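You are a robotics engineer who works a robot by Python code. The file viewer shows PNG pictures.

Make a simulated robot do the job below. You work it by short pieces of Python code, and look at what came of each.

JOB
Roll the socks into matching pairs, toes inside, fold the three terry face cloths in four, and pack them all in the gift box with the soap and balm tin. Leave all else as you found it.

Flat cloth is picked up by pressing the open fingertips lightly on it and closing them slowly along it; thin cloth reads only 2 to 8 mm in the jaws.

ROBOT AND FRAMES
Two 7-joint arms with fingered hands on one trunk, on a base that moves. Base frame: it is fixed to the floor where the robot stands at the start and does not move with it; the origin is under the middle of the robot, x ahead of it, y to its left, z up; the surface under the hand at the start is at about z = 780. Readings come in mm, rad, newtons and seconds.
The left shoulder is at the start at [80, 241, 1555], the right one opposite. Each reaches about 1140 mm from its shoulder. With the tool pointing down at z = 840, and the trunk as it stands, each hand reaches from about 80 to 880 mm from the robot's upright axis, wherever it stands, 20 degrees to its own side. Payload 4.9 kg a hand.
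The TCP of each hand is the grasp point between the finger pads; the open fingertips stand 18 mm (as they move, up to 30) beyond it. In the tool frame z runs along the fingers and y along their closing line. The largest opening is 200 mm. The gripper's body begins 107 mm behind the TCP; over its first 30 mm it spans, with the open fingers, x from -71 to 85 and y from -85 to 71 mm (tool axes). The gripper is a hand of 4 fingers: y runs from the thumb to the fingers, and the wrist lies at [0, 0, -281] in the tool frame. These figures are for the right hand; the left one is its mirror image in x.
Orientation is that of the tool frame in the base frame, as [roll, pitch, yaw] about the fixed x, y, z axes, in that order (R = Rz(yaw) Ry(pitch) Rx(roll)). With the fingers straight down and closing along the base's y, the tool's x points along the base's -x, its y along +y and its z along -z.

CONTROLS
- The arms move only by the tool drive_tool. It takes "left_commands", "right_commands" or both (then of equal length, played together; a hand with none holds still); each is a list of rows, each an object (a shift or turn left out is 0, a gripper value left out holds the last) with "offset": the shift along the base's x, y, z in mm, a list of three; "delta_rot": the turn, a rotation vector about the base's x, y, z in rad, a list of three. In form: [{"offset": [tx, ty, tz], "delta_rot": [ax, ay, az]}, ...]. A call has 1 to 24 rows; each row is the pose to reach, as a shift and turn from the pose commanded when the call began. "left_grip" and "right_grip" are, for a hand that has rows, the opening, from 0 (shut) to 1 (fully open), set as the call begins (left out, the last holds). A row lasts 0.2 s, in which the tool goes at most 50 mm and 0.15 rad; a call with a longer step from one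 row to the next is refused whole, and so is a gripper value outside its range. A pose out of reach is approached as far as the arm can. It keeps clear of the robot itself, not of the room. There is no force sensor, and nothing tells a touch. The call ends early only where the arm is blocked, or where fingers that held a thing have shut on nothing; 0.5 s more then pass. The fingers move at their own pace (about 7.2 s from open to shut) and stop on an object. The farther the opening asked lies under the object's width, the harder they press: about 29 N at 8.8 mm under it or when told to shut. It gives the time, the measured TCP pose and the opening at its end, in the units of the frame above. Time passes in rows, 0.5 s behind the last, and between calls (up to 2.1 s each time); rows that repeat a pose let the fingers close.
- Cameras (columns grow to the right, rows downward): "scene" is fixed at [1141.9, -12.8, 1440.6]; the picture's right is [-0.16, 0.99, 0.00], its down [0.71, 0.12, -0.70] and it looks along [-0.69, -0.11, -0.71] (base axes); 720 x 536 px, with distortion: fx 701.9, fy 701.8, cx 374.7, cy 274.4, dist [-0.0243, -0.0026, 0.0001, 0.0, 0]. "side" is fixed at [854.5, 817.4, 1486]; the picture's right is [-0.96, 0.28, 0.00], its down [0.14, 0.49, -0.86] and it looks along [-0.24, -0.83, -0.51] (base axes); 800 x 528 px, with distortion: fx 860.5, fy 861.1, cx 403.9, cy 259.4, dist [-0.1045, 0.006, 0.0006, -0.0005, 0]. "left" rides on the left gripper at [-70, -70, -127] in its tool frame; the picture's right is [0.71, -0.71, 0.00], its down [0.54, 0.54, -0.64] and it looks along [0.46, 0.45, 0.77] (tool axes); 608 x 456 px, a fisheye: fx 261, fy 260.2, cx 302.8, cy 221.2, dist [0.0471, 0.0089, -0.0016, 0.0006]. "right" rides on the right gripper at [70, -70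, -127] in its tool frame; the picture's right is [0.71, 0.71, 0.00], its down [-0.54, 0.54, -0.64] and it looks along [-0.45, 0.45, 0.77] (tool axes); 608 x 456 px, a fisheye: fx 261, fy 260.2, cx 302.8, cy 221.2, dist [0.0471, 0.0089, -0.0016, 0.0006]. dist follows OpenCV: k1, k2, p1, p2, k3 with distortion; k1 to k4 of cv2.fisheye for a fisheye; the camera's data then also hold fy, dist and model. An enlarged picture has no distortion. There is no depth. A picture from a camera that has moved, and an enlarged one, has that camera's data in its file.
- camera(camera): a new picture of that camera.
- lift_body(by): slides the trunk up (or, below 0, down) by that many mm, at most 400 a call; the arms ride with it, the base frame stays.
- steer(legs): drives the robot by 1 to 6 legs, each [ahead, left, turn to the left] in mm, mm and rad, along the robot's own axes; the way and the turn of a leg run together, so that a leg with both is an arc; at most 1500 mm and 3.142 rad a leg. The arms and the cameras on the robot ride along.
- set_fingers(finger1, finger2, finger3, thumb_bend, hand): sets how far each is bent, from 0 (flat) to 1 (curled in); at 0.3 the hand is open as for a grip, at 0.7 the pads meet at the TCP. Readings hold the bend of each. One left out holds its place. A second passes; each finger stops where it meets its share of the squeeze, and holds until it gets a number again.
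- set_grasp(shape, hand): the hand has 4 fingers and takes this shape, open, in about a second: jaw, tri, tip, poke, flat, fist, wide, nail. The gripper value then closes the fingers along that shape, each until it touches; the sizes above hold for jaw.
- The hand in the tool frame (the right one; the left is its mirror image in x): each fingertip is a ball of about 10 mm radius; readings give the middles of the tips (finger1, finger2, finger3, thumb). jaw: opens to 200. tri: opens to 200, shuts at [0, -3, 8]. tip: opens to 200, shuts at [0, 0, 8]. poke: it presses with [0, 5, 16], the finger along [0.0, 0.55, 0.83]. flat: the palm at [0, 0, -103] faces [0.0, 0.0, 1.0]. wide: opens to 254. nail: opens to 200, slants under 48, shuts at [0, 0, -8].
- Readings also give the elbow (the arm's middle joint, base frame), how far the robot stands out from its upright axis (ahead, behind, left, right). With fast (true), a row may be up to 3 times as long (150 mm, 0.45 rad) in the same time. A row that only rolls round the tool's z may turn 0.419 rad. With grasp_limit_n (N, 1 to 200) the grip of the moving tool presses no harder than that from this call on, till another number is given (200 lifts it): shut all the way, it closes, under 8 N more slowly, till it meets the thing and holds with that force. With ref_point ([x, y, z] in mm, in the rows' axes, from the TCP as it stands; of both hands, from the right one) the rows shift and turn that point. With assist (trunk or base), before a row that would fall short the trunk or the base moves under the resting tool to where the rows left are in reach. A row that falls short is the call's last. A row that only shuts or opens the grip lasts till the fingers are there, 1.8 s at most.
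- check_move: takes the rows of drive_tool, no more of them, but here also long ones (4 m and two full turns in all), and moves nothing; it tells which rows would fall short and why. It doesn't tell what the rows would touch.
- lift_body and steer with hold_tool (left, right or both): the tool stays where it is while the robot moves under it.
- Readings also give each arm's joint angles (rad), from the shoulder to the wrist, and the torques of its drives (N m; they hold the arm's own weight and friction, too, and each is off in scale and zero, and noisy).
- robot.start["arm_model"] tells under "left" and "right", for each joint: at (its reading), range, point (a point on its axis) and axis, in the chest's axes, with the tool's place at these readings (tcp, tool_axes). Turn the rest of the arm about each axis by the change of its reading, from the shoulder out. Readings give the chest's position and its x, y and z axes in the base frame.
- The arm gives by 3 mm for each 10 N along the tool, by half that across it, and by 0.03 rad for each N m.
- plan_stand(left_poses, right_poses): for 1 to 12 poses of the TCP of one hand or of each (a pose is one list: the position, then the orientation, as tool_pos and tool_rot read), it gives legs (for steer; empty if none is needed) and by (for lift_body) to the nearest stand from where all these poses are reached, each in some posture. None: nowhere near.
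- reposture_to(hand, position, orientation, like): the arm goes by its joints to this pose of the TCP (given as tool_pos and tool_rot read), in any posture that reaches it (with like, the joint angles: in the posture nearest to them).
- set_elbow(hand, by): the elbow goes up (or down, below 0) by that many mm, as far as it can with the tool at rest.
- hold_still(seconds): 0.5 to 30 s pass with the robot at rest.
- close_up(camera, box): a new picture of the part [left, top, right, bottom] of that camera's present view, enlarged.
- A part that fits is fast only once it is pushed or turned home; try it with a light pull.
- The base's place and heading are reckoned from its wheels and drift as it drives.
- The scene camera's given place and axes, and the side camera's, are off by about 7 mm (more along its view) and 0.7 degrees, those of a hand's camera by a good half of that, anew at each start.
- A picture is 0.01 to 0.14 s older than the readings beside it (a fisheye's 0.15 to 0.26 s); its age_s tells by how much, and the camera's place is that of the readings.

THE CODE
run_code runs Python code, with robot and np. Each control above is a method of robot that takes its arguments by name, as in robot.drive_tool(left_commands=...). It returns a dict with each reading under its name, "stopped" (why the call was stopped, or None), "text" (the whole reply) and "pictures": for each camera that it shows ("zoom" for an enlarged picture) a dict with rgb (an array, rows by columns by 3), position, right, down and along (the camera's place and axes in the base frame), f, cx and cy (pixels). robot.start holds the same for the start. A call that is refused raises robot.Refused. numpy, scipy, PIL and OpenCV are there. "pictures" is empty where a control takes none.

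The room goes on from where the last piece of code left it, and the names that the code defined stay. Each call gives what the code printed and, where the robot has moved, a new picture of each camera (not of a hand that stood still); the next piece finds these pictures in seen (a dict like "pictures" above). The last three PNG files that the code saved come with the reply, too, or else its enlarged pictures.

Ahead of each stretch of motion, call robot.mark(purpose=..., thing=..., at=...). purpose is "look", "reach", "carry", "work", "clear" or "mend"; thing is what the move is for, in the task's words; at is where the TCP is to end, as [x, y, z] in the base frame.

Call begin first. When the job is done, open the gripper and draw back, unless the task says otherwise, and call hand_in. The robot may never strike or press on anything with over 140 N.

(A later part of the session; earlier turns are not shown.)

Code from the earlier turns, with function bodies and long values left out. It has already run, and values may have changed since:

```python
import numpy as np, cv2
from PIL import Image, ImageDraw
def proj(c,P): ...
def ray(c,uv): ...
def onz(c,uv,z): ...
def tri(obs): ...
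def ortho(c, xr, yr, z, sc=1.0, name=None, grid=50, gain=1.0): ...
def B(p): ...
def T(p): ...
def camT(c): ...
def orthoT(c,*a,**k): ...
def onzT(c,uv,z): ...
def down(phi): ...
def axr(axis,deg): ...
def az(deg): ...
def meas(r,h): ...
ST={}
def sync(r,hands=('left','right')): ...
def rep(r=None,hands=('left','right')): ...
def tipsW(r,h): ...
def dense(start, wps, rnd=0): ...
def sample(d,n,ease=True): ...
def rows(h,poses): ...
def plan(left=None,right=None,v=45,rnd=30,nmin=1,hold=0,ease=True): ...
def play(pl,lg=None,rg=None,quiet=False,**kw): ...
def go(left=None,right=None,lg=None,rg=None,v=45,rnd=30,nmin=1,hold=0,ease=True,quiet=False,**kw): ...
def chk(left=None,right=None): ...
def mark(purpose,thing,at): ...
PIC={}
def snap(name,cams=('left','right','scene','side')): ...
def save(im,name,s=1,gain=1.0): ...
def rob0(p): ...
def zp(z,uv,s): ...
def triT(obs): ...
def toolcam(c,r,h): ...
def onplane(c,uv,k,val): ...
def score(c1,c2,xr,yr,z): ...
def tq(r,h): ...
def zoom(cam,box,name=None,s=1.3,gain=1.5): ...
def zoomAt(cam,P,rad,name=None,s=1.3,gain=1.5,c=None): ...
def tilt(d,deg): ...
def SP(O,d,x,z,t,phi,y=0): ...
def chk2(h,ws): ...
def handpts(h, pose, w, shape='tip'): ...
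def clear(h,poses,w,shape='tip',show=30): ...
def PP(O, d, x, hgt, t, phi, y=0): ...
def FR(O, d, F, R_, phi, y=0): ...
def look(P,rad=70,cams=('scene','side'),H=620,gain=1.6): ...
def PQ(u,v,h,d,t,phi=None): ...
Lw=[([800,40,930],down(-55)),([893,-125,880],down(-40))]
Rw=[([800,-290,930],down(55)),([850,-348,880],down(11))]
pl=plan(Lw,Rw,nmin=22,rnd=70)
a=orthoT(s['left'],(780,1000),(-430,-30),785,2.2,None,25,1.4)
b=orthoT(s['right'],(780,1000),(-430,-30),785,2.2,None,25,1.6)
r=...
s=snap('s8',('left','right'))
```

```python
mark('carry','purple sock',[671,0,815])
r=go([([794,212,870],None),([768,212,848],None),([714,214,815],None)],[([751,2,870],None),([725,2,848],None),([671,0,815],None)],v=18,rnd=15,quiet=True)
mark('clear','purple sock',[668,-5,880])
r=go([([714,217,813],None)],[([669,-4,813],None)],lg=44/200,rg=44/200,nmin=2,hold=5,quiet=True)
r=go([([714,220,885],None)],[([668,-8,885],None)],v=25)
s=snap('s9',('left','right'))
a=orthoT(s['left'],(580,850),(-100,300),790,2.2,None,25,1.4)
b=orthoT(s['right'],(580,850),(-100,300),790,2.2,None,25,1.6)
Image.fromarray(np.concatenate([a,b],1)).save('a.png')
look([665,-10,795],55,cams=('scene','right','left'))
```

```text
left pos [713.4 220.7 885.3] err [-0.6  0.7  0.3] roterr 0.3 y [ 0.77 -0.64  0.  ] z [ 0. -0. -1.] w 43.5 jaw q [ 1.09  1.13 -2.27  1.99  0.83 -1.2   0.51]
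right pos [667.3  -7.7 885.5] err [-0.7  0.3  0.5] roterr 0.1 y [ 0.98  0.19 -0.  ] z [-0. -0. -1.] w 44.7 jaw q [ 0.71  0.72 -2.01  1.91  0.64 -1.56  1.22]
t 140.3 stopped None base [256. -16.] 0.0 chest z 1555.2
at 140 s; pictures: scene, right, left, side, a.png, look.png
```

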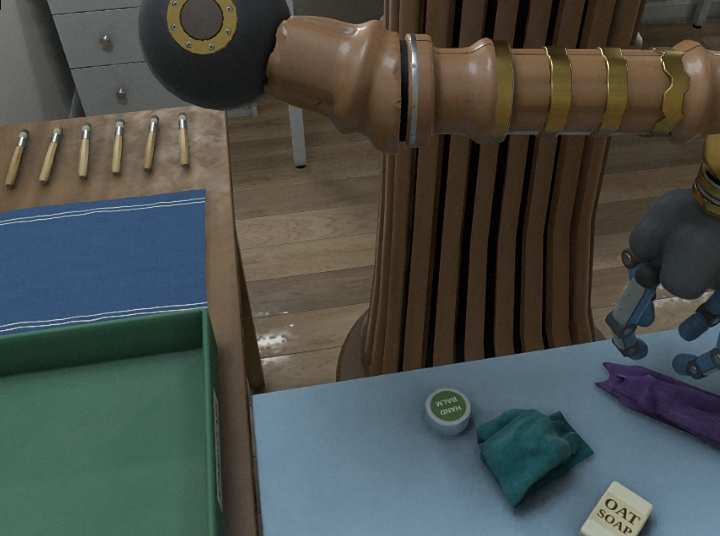

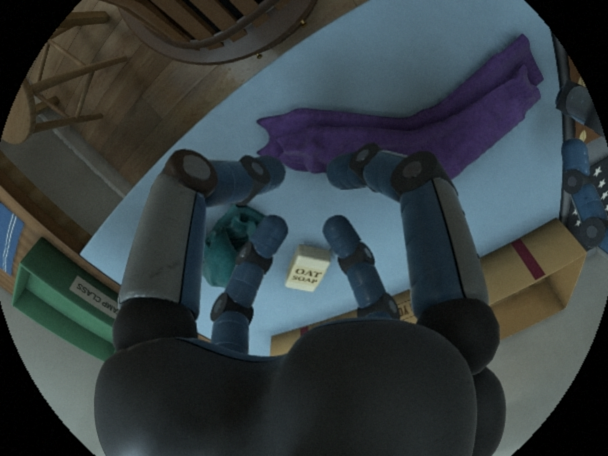

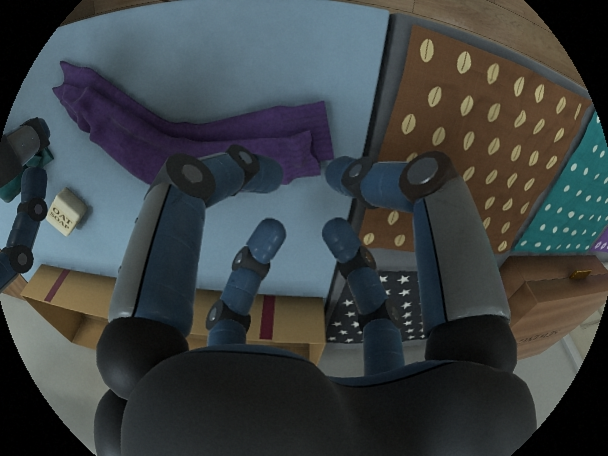

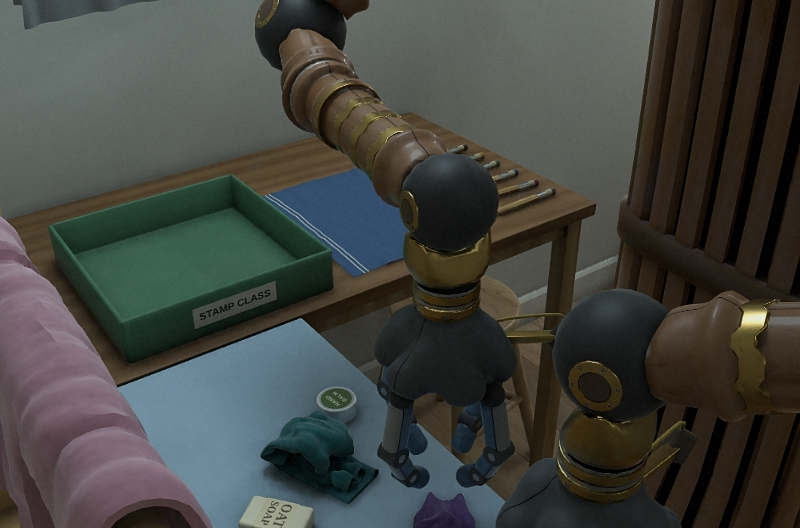

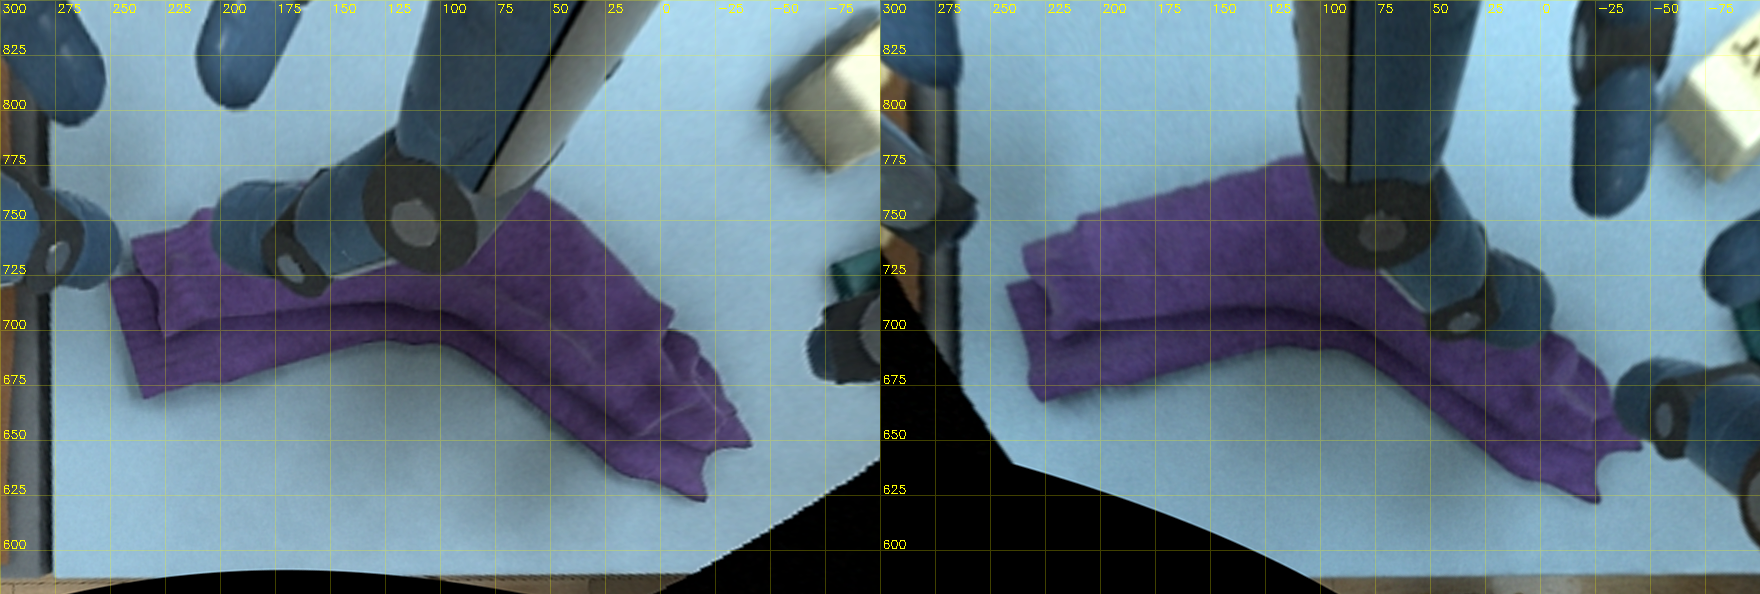

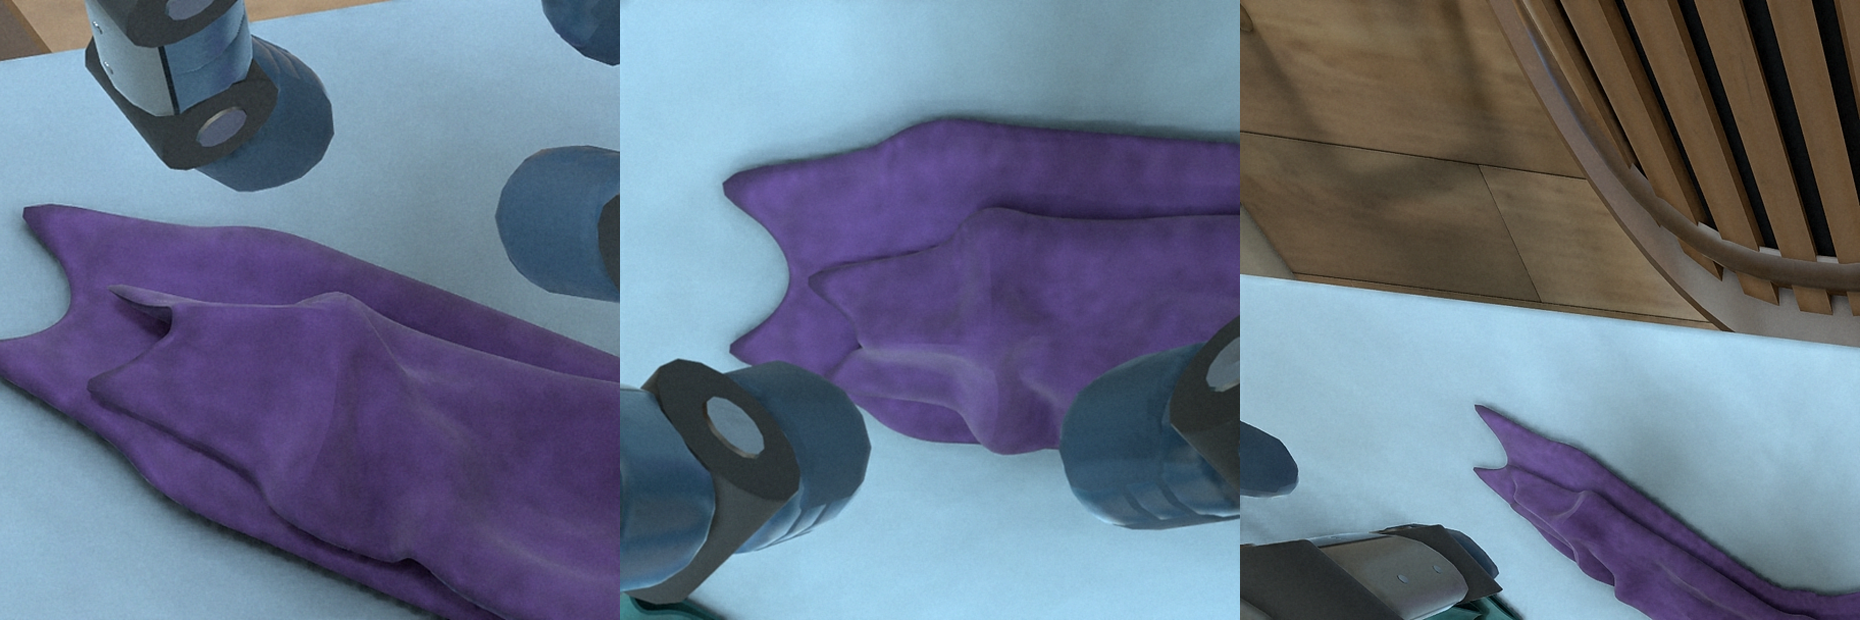

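```python
def bend(r): return float(0.3+(110-r)/250)
def FL(O,d,F,R_,y=0,rev=True):
    # pose for a pinch whose front tip stays near the tool's middle; gives the rear tip's radius
    F=np.array(F,float); R_=np.array(R_,float); e=F-R_; L=np.linalg.norm(e); e/=L; c=F-11*e
    return PP(O,d,c[0],c[1],np.degrees(np.arctan2(-e[1],e[0])),d-180 if rev else d,y), L-11
def PL(O,d,x,h,t,y=0,dd=0):
    p=np.array([O[0],O[1]])+x*az(d)[:2]+y*az(d+90)[:2]
    return PP(p,d+dd,0,h,t,d+dd-180)
def fing(h='left',**k):
    r=robot.set_fingers(hand=h,**k); ST['r']=r; print('tips',r[h+'_fingertips'],r[h+'_bend'],r['stopped']); return r
O1=(633.5,-36.5); d1=53
a0,r0=FL(O1,d1,(44,13),(-6,10),y=-4); print(a0[0],r0)
w=[PL(O1,d1,42,34,12,-4),PL(O1,d1,66,52,32,-3),PL(O1,d1,94,50,44,-2),PL(O1,d1,114,37,43,-2)]
up=(a0[0]+[0,0,60],a0[1])
rp=(np.array([700,-280,905.]),down(112))
r=robot.check_move(right_commands=rows('right',[rp]*7),left_commands=rows('left',[ST['left'],up,a0]+w)); print(r['text'].split('\n')[0])
mark('reach','purple socks, toes',a0[0])
pl=plan([([690,130,890],down(-80)),up],[([690,-170,905],down(60)),rp],v=45,rnd=40)
r=play(pl)
r=fing(finger1=bend(78),finger3=bend(78),thumb_bend=bend(11),finger2=bend(r0))
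```

```text
[656.27796902 -12.91917473 800.32682357] 39.08991914547278
every row is in reach
left pos [655.9 -14.3 860.8] err [-0.4 -1.4  0.5] roterr 0.4 y [-0.6  -0.8  -0.05] z [ 0.03  0.04 -1.  ] w 43.5 jaw q [ 0.33  1.16 -2.29  1.89  0.86 -1.16 -0.32]
right pos [ 698.8 -281.4  904.9] err [-1.2 -1.4 -0.1] roterr 0.4 y [-0.37  0.93  0.01] z [-0.    0.01 -1.  ] w 44.7 jaw q [ 1.    1.35 -2.39  2.06  0.9  -1.02 -0.6 ]
t 144.3 stopped None base [256. -16.] 0.0 chest z 1554.9
tips [[-45.0, -0.7, 10.5], [0.0, 40.7, 8.1], [44.5, -0.1, 10.1], [0.1, -18.5, 10.4]] [0.56, 0.58, 0.56, 0.68] None
at 146 s; pictures: scene, right, left, side
```

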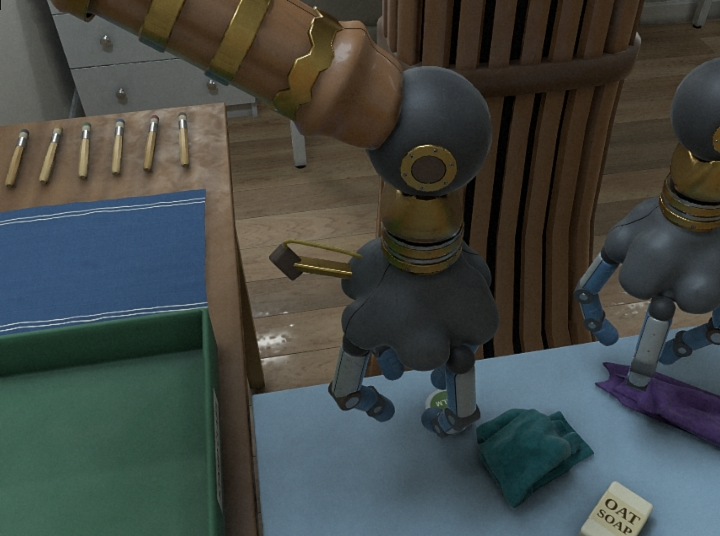

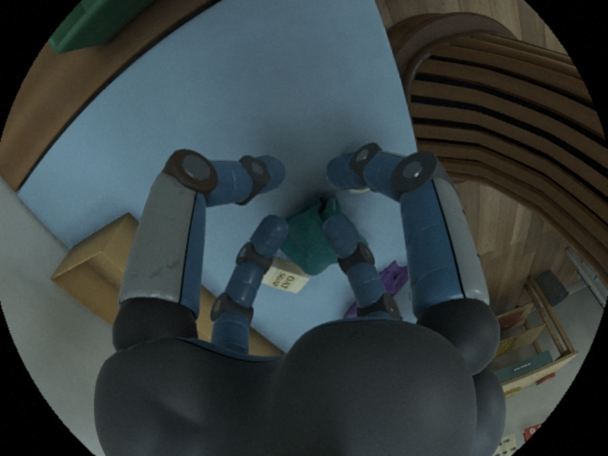

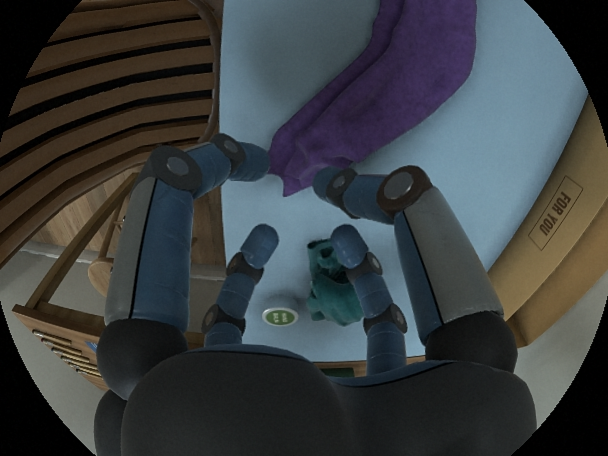

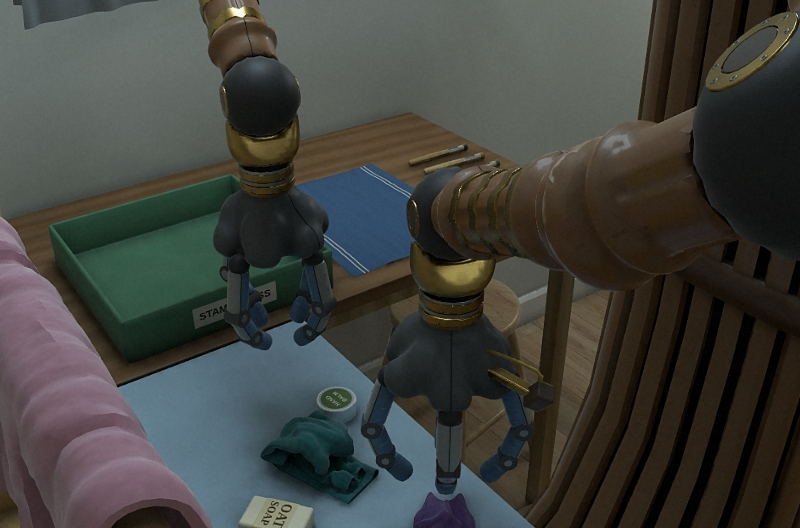

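```python
r=go([a0],None,nmin=8)
print(r['left_fingertips'],r['left_bend'],tipsW(r,'left'))
look([655,-12,795],55,cams=('scene','right','left'))
```

```text
left pos [655.8 -13.8 801.6] err [-0.4 -0.9  1.3] roterr 0.3 y [-0.6  -0.8  -0.06] z [ 0.03  0.04 -1.  ] w 63.6 fingers q [ 0.3   1.09 -2.34  1.75  0.82 -1.08 -0.34]
t 147.7 stopped None base [257. -16.] 0.0 chest z 1554.7
[[-77.2, -0.8, 7.8], [0.0, 40.7, 8.1], [76.6, 1.1, 7.2], [-0.2, -12.0, 8.1]] [0.43, 0.58, 0.43, 0.69] [[594.8  33.6 793.9]
 [631.7 -45.9 791.3]
 [716.7 -60.3 794.4]
 [663.1  -3.7 794.2]]
at 148 s; pictures: scene, left, side, look.png
```

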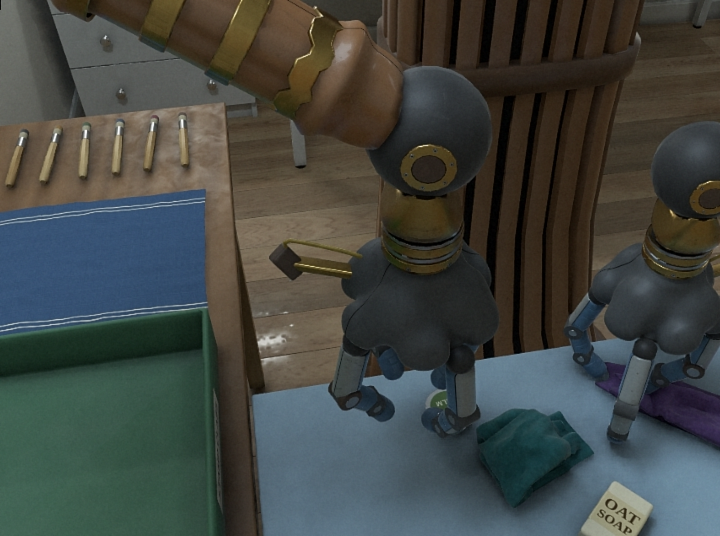

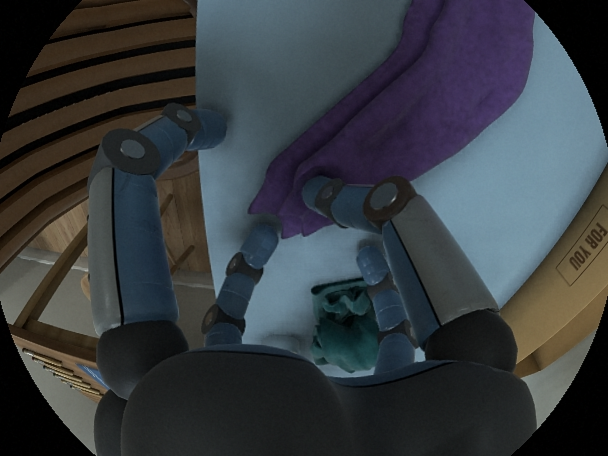

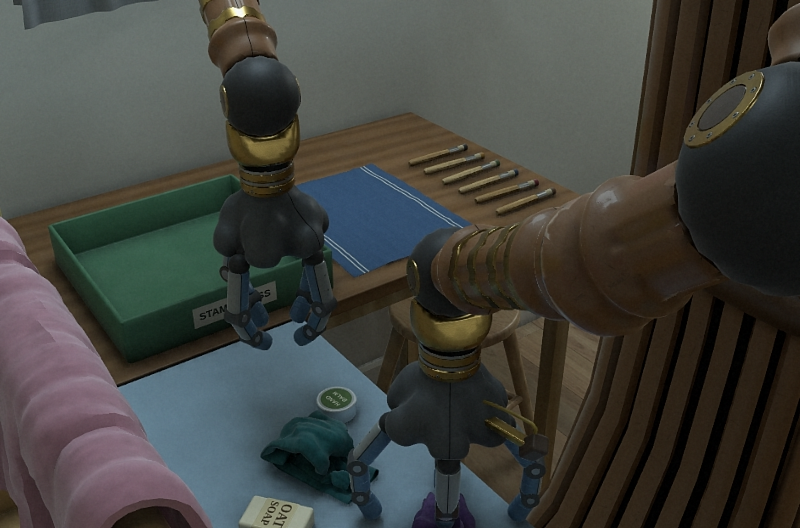

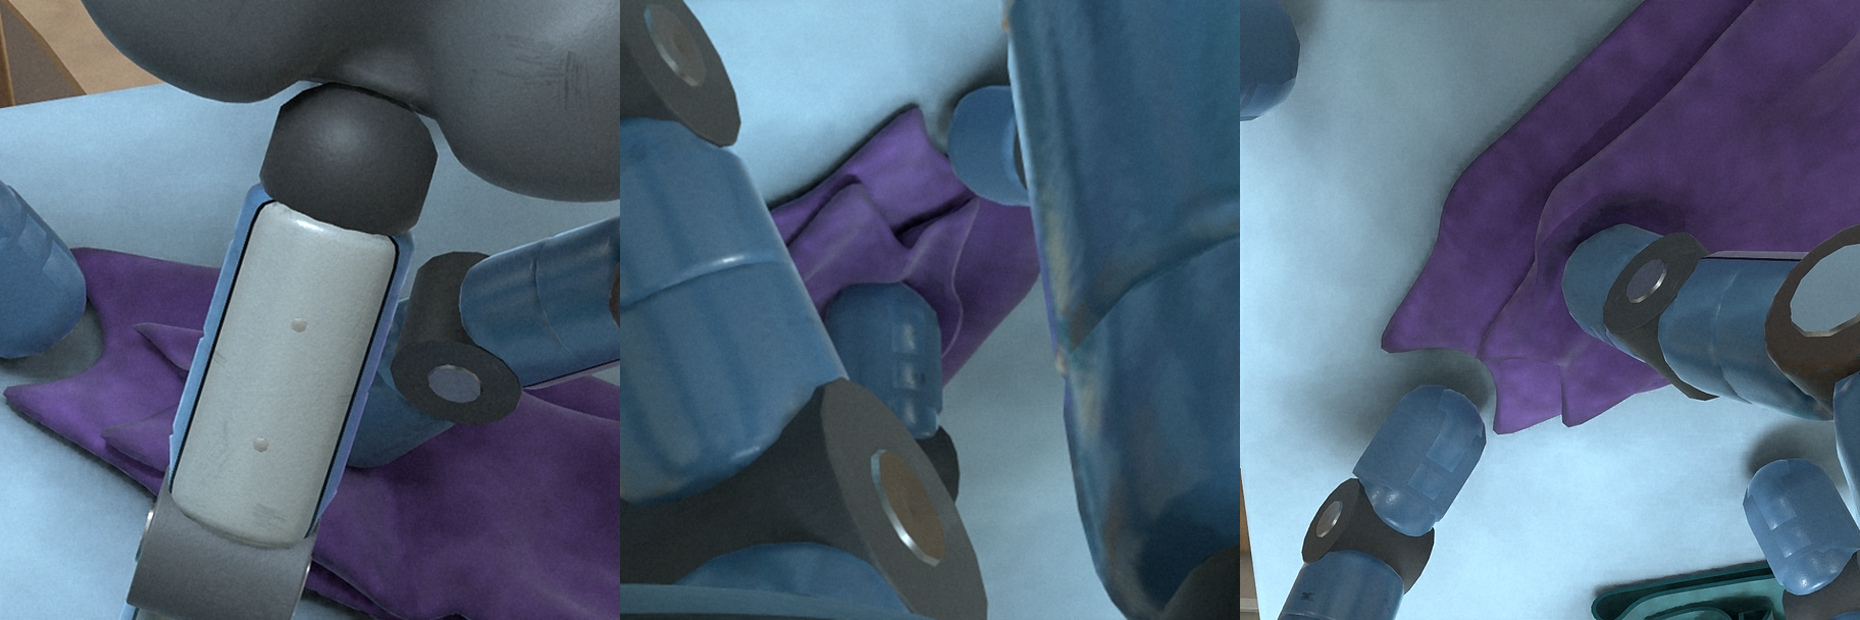

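```python
r=fing(finger2=0.74)
r=robot.hold_still(seconds=1.5); ST['r']=r; print(r['left_fingertips'],r['left_bend'],r['left_gripper_width'])
look([660,-8,795],50,cams=('scene','right','left'))
```

```text
tips [[-79.5, 0.1, 7.9], [-0.1, 31.2, 8.9], [79.8, -0.2, 8.1], [-0.2, -12.0, 8.1]] [0.42, 0.62, 0.42, 0.69] None
[[-79.5, 0.1, 7.9], [-0.3, 18.7, 9.0], [79.8, -0.2, 8.1], [-0.2, -12.0, 8.1]] [0.42, 0.66, 0.42, 0.69] 65.8
at 151 s; pictures: scene, side, look.png
```

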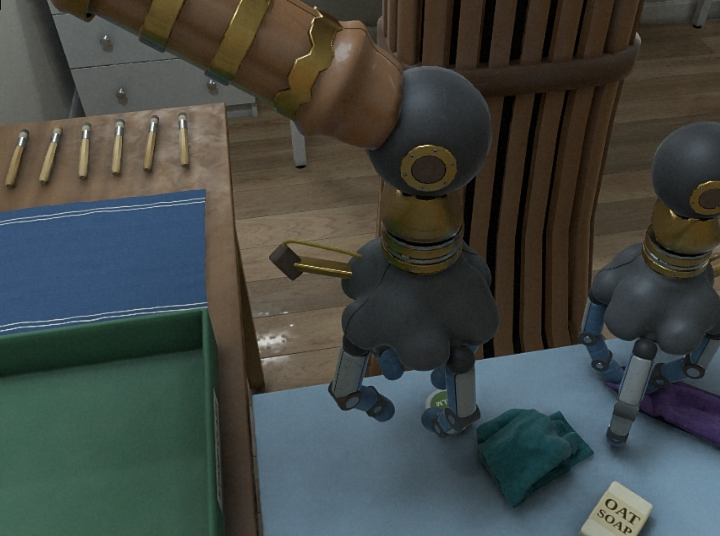

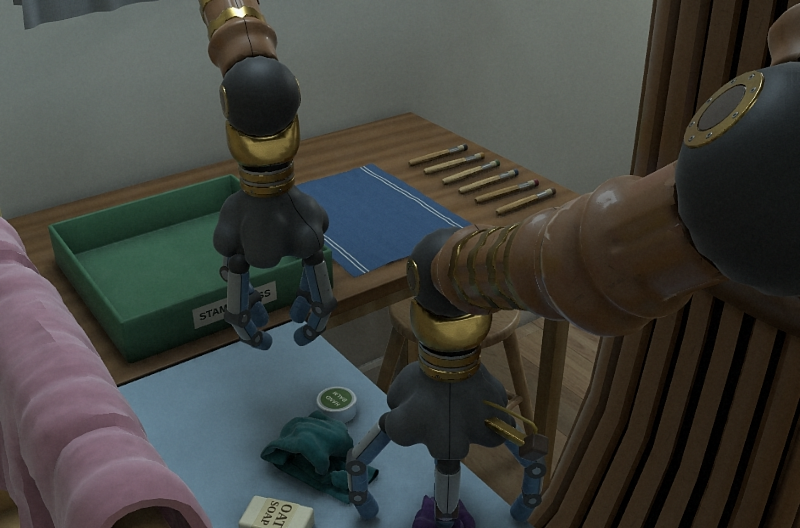

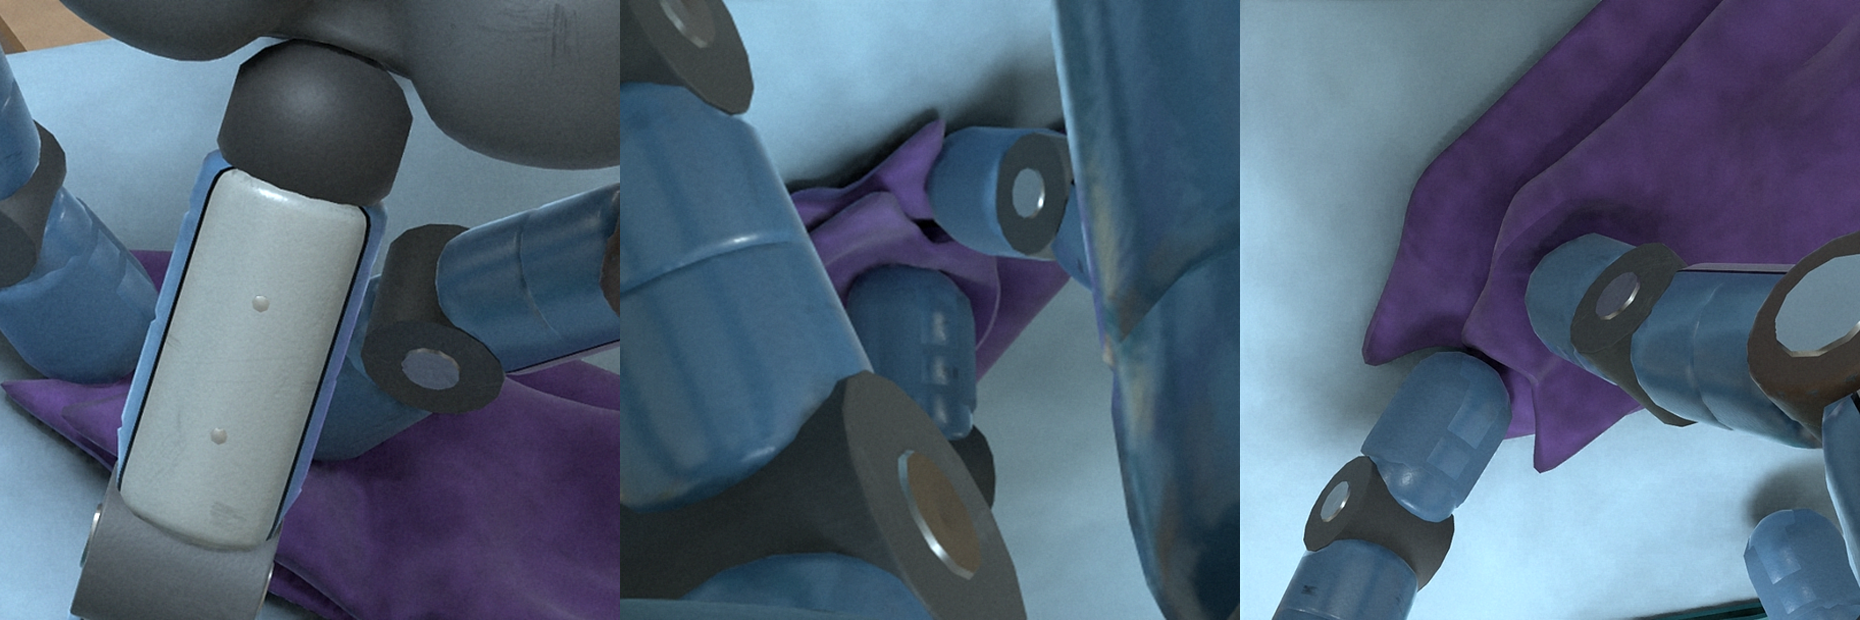

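```python
r=robot.camera(camera='left'); print(r.get('left_fingertips'),r.get('left_bend'),r.get('time'))
look([660,-8,795],50,cams=('scene','right','left'))
```

```text
None None None
at 151 s; pictures: look.png
```

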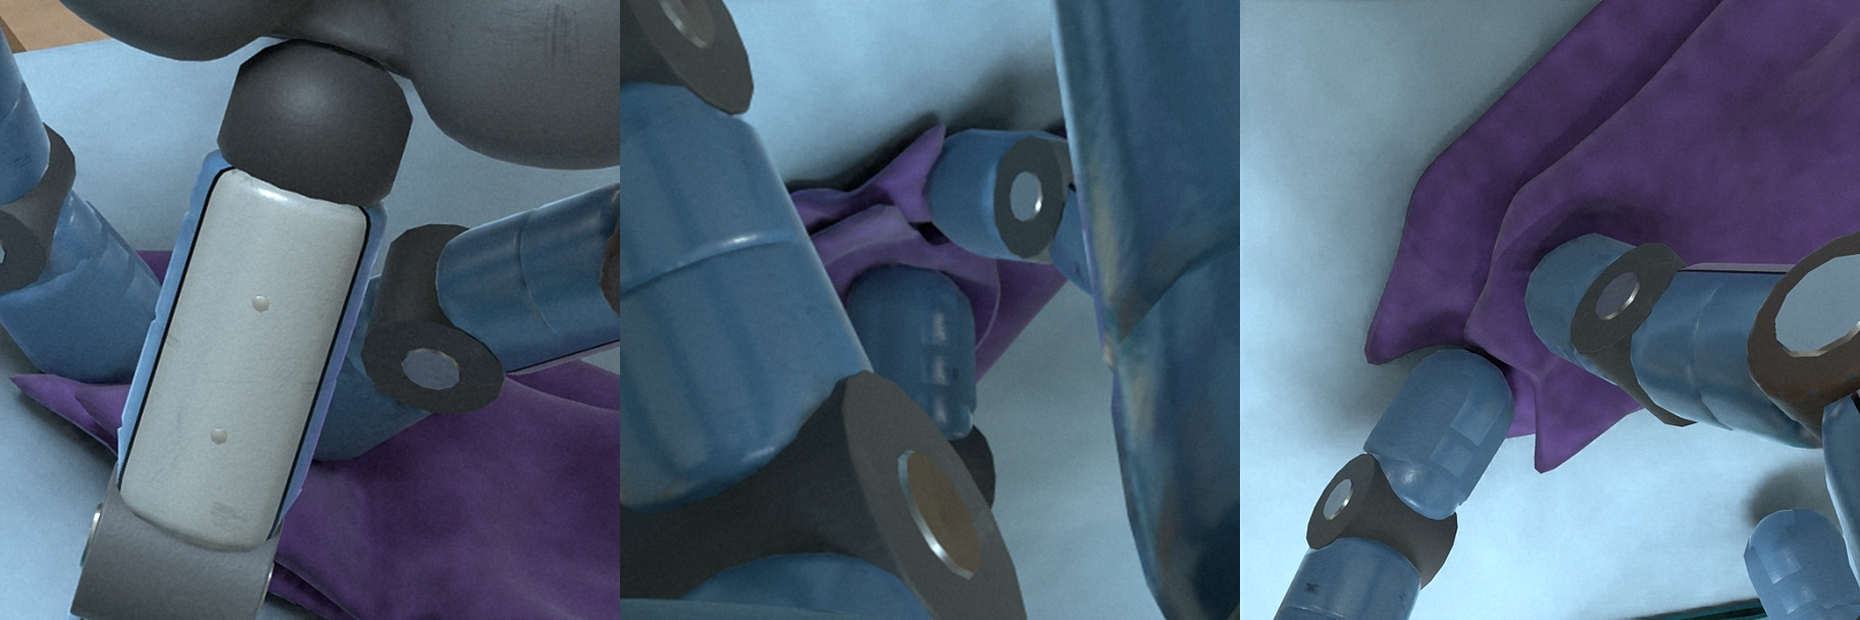

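```python
r=fing(finger2=0.76,thumb_bend=0.74); rep(r,('left',))
look([660,-8,795],50,cams=('scene','right','left'))
```

```text
tips [[-79.5, 0.1, 7.9], [0.5, 12.4, 5.9], [79.8, -0.2, 8.1], [-0.2, -7.3, 6.2]] [0.42, 0.7, 0.42, 0.72] None
left pos [655.9 -13.8 801.5] err [-0.3 -0.9  1.2] roterr 0.3 y [-0.6  -0.8  -0.06] z [ 0.03  0.04 -1.  ] w 65.2 fingers q [ 0.3   1.09 -2.34  1.75  0.82 -1.08 -0.34]
t 151.9 stopped None base [257. -16.] 0.0 chest z 1554.7
at 152 s; pictures: scene, side, look.png
```

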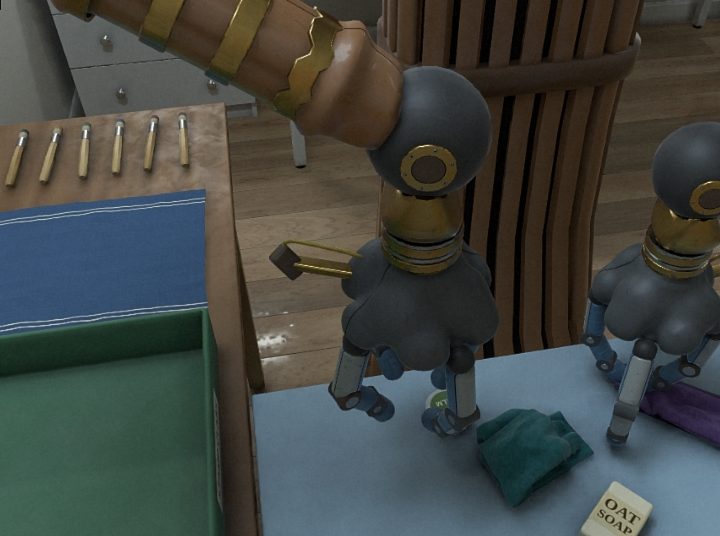

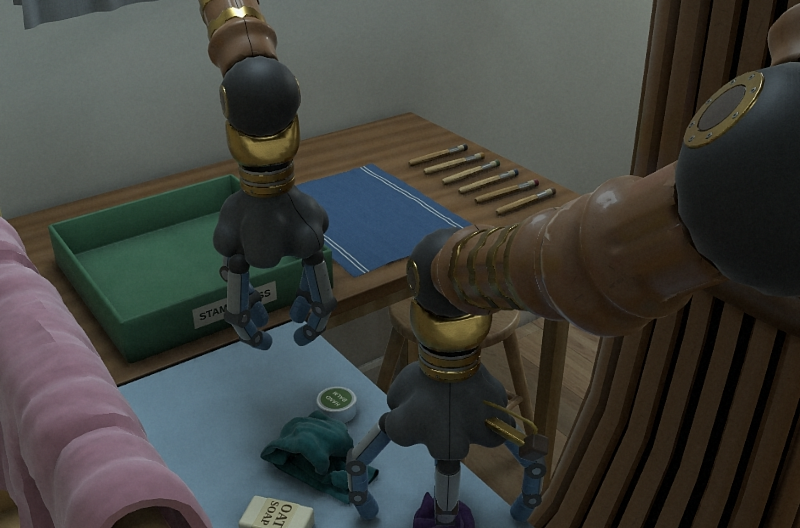

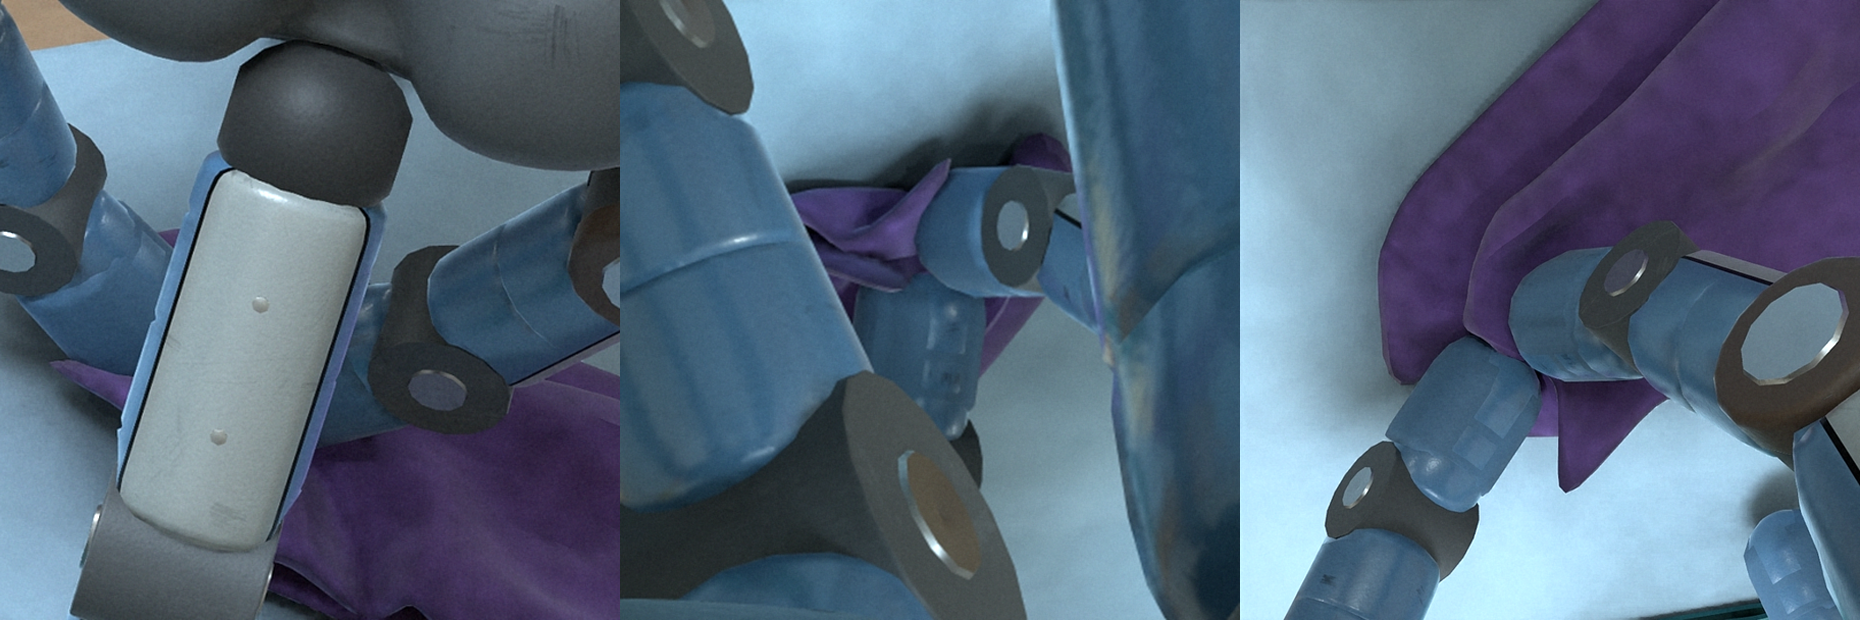

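```python
mark('work','purple socks, roll',w[-1][0])
r=go([PL(O1,d1,38,30,6,-4),PL(O1,d1,50,44,20,-4)],None,v=25,rnd=10)
print(r['left_fingertips'])
look([662,-2,808],50,cams=('scene','right','left'))
```

```text
left pos [668.1   2.4 832.4] err [-0.3 -0.9  0.9] roterr 0.0 y [-0.57 -0.75  0.34] z [-0.21 -0.27 -0.94] w 65.2 fingers q [ 0.58  1.14 -2.33  1.75  1.21 -0.75 -0.87]
t 153.8 stopped None base [257. -16.] 0.0 chest z 1555.0
[[-79.5, 0.1, 7.9], [-0.2, 13.5, 6.6], [79.8, -0.2, 8.1], [0.1, -6.8, 6.4]]
at 154 s; pictures: scene, left, side, look.png
```

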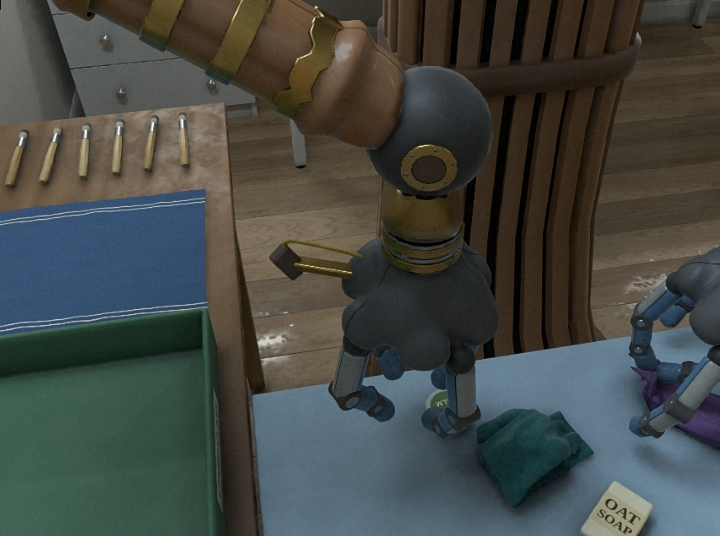

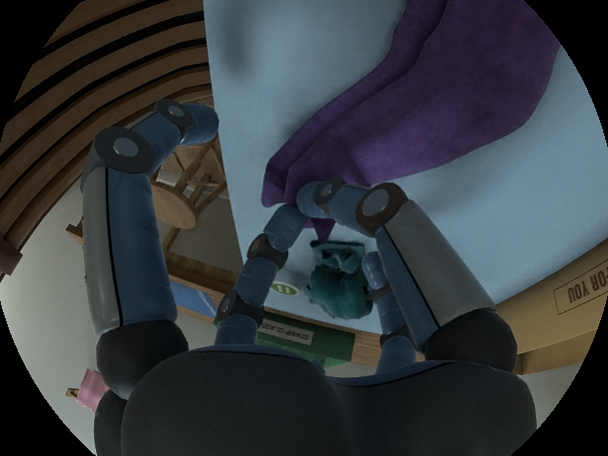

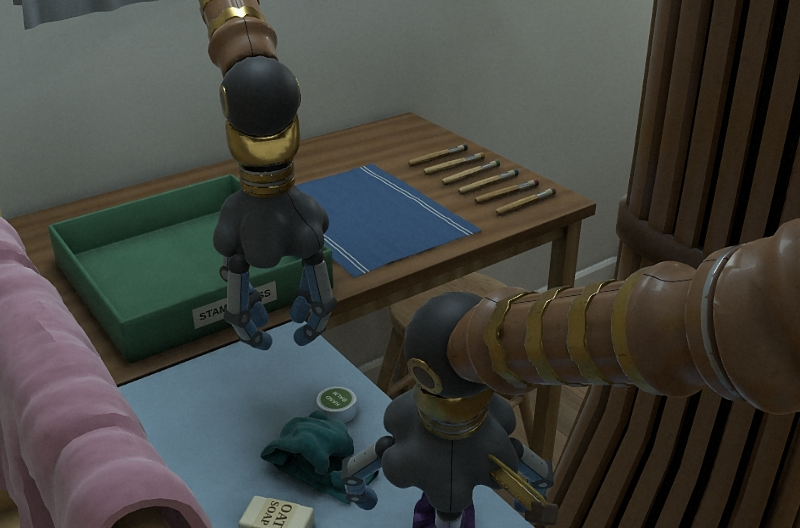

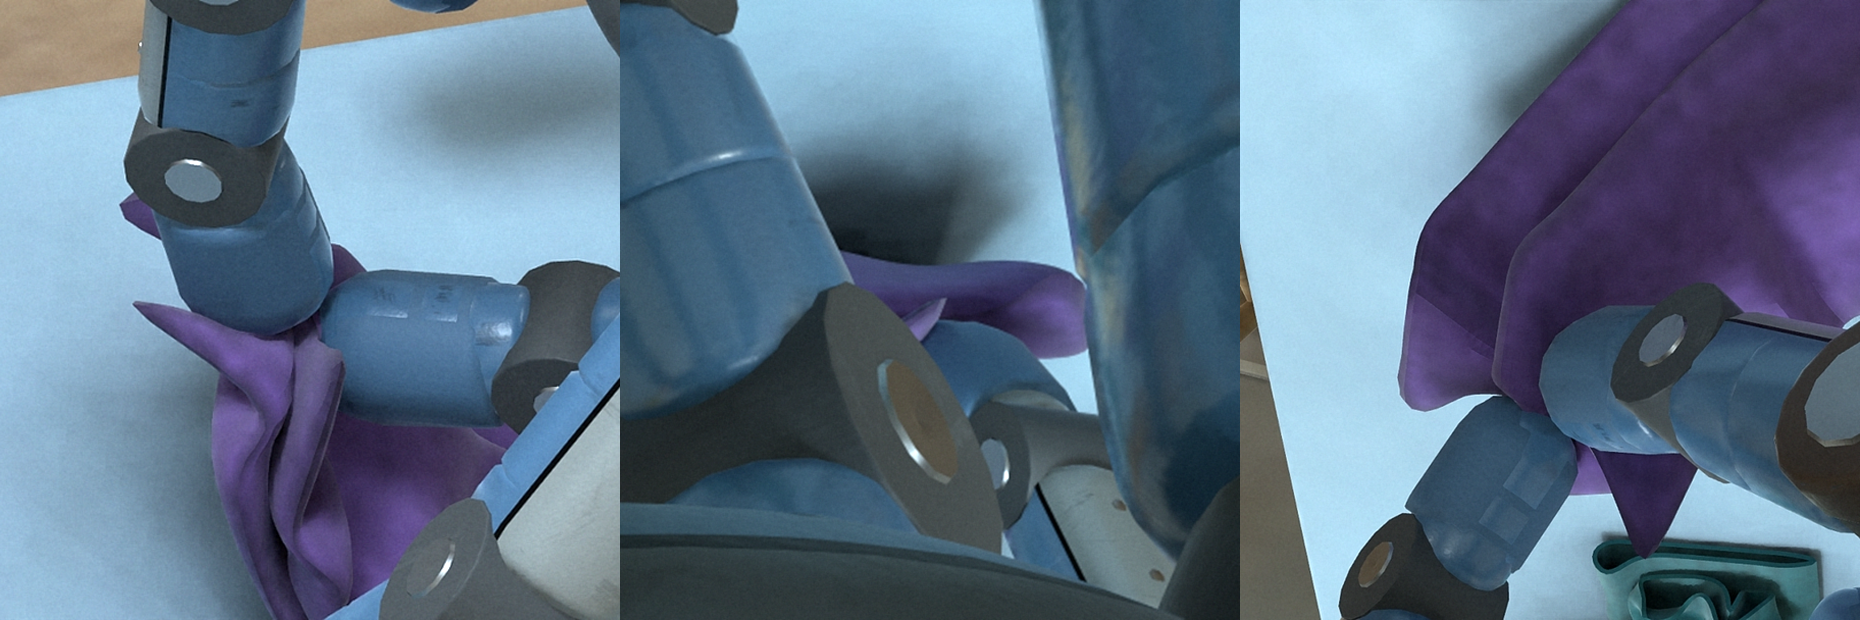

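```python
w=[PL(O1,d1,76,49,38,-3),PL(O1,d1,106,35,43,-2)]
pl=plan(w,None,v=28,rnd=12); clear('left',pl['left'],0,'jaw')
mark('work','purple socks, roll',w[-1][0])
r=play(pl)
look([690,35,803],55,cams=('scene','right','left'))
```

```text
clear {'table': (16.9, 5, 3)}
left pos [701.9  50.7 821.6] err [-0.3 -0.6  0.7] roterr 0.6 y [-0.44 -0.58  0.69] z [-0.41 -0.55 -0.73] w 65.2 fingers q [ 0.81  0.97 -2.19  1.4   1.91 -0.92 -1.82]
t 155.5 stopped None base [257. -16.] 0.0 chest z 1554.8
at 155 s; pictures: scene, left, side, look.png
```

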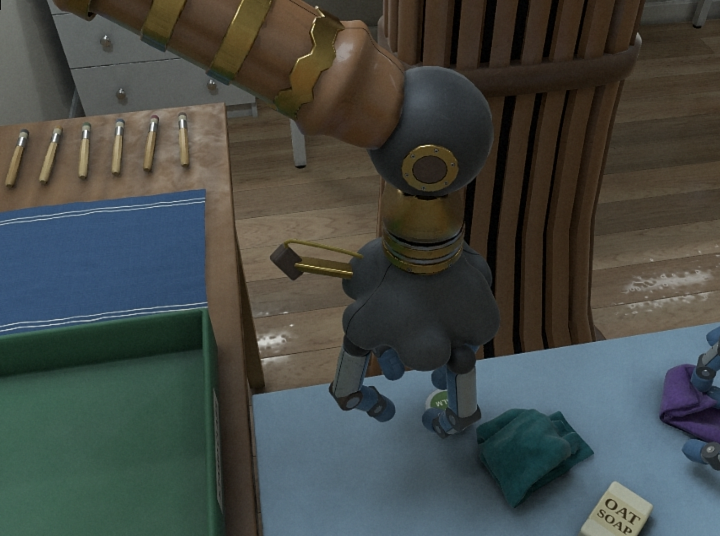

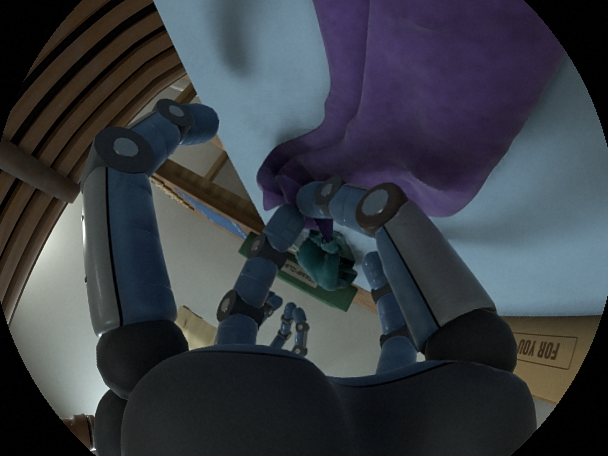

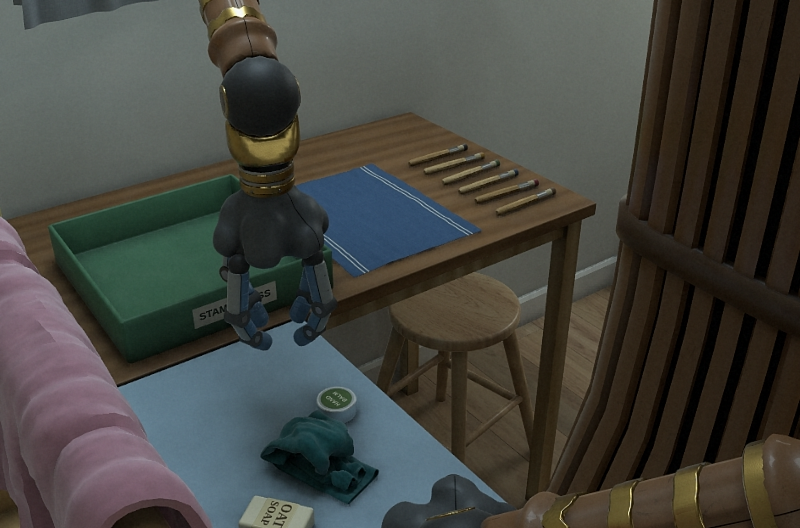

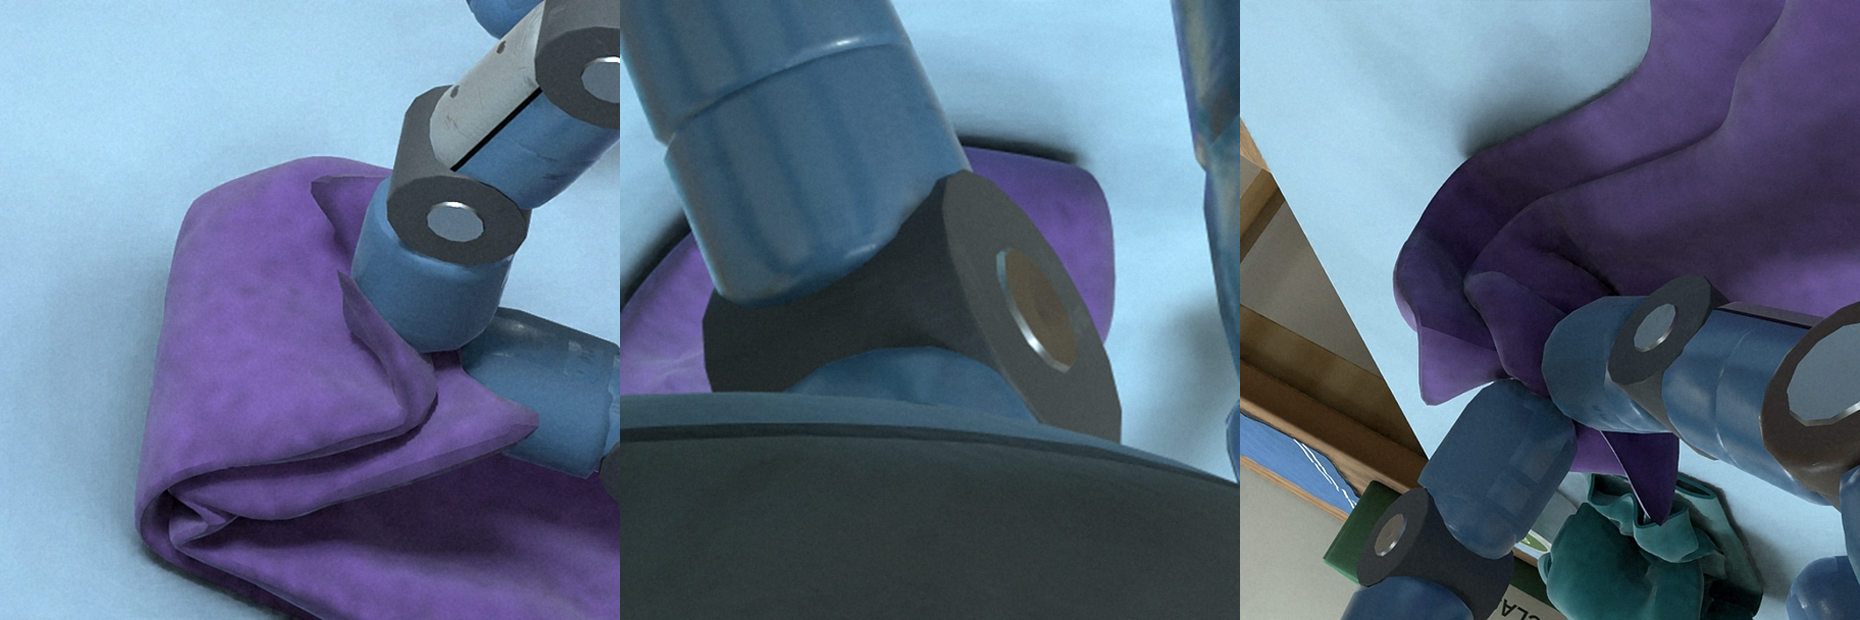

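```python
w2=[PL(O1,d1,126,41,42,-2),PL(O1,d1,132,75,22,-2),PL(O1,d1,112,90,0,-2)]
mark('clear','purple socks, roll',w2[-1][0])
r=fing(finger2=bend(42),thumb_bend=0.69)
r=go(w2,None,v=28,rnd=20)
print(r['left_fingertips'])
look([690,35,800],55,cams=('scene','left'),H=700)
z=zoomAt('left',[700,70,790],130)
orthoT(z,(600,800),(-40,220),795,3.5,'a.png',25,1.7)
```

```text
tips [[-79.5, 0.1, 7.9], [0.0, 21.4, 5.6], [79.8, -0.2, 8.1], [-0.3, -11.7, 8.6]] [0.42, 0.66, 0.42, 0.69] None
left pos [702.   50.7 878.7] err [-0.5 -1.   0.7] roterr 0.1 y [-0.6 -0.8 -0. ] z [ 0.  0. -1.] w 65.7 fingers q [ 0.52  1.23 -2.3   1.92  0.92 -1.07 -0.52]
t 159.4 stopped None base [256. -16.] 0.0 chest z 1555.2
[[-79.5, 0.1, 7.9], [-0.3, 41.1, 7.5], [79.8, -0.2, 8.1], [-0.3, -11.7, 8.6]]
at 159 s; pictures: scene, left, side, look.png, a.png
```

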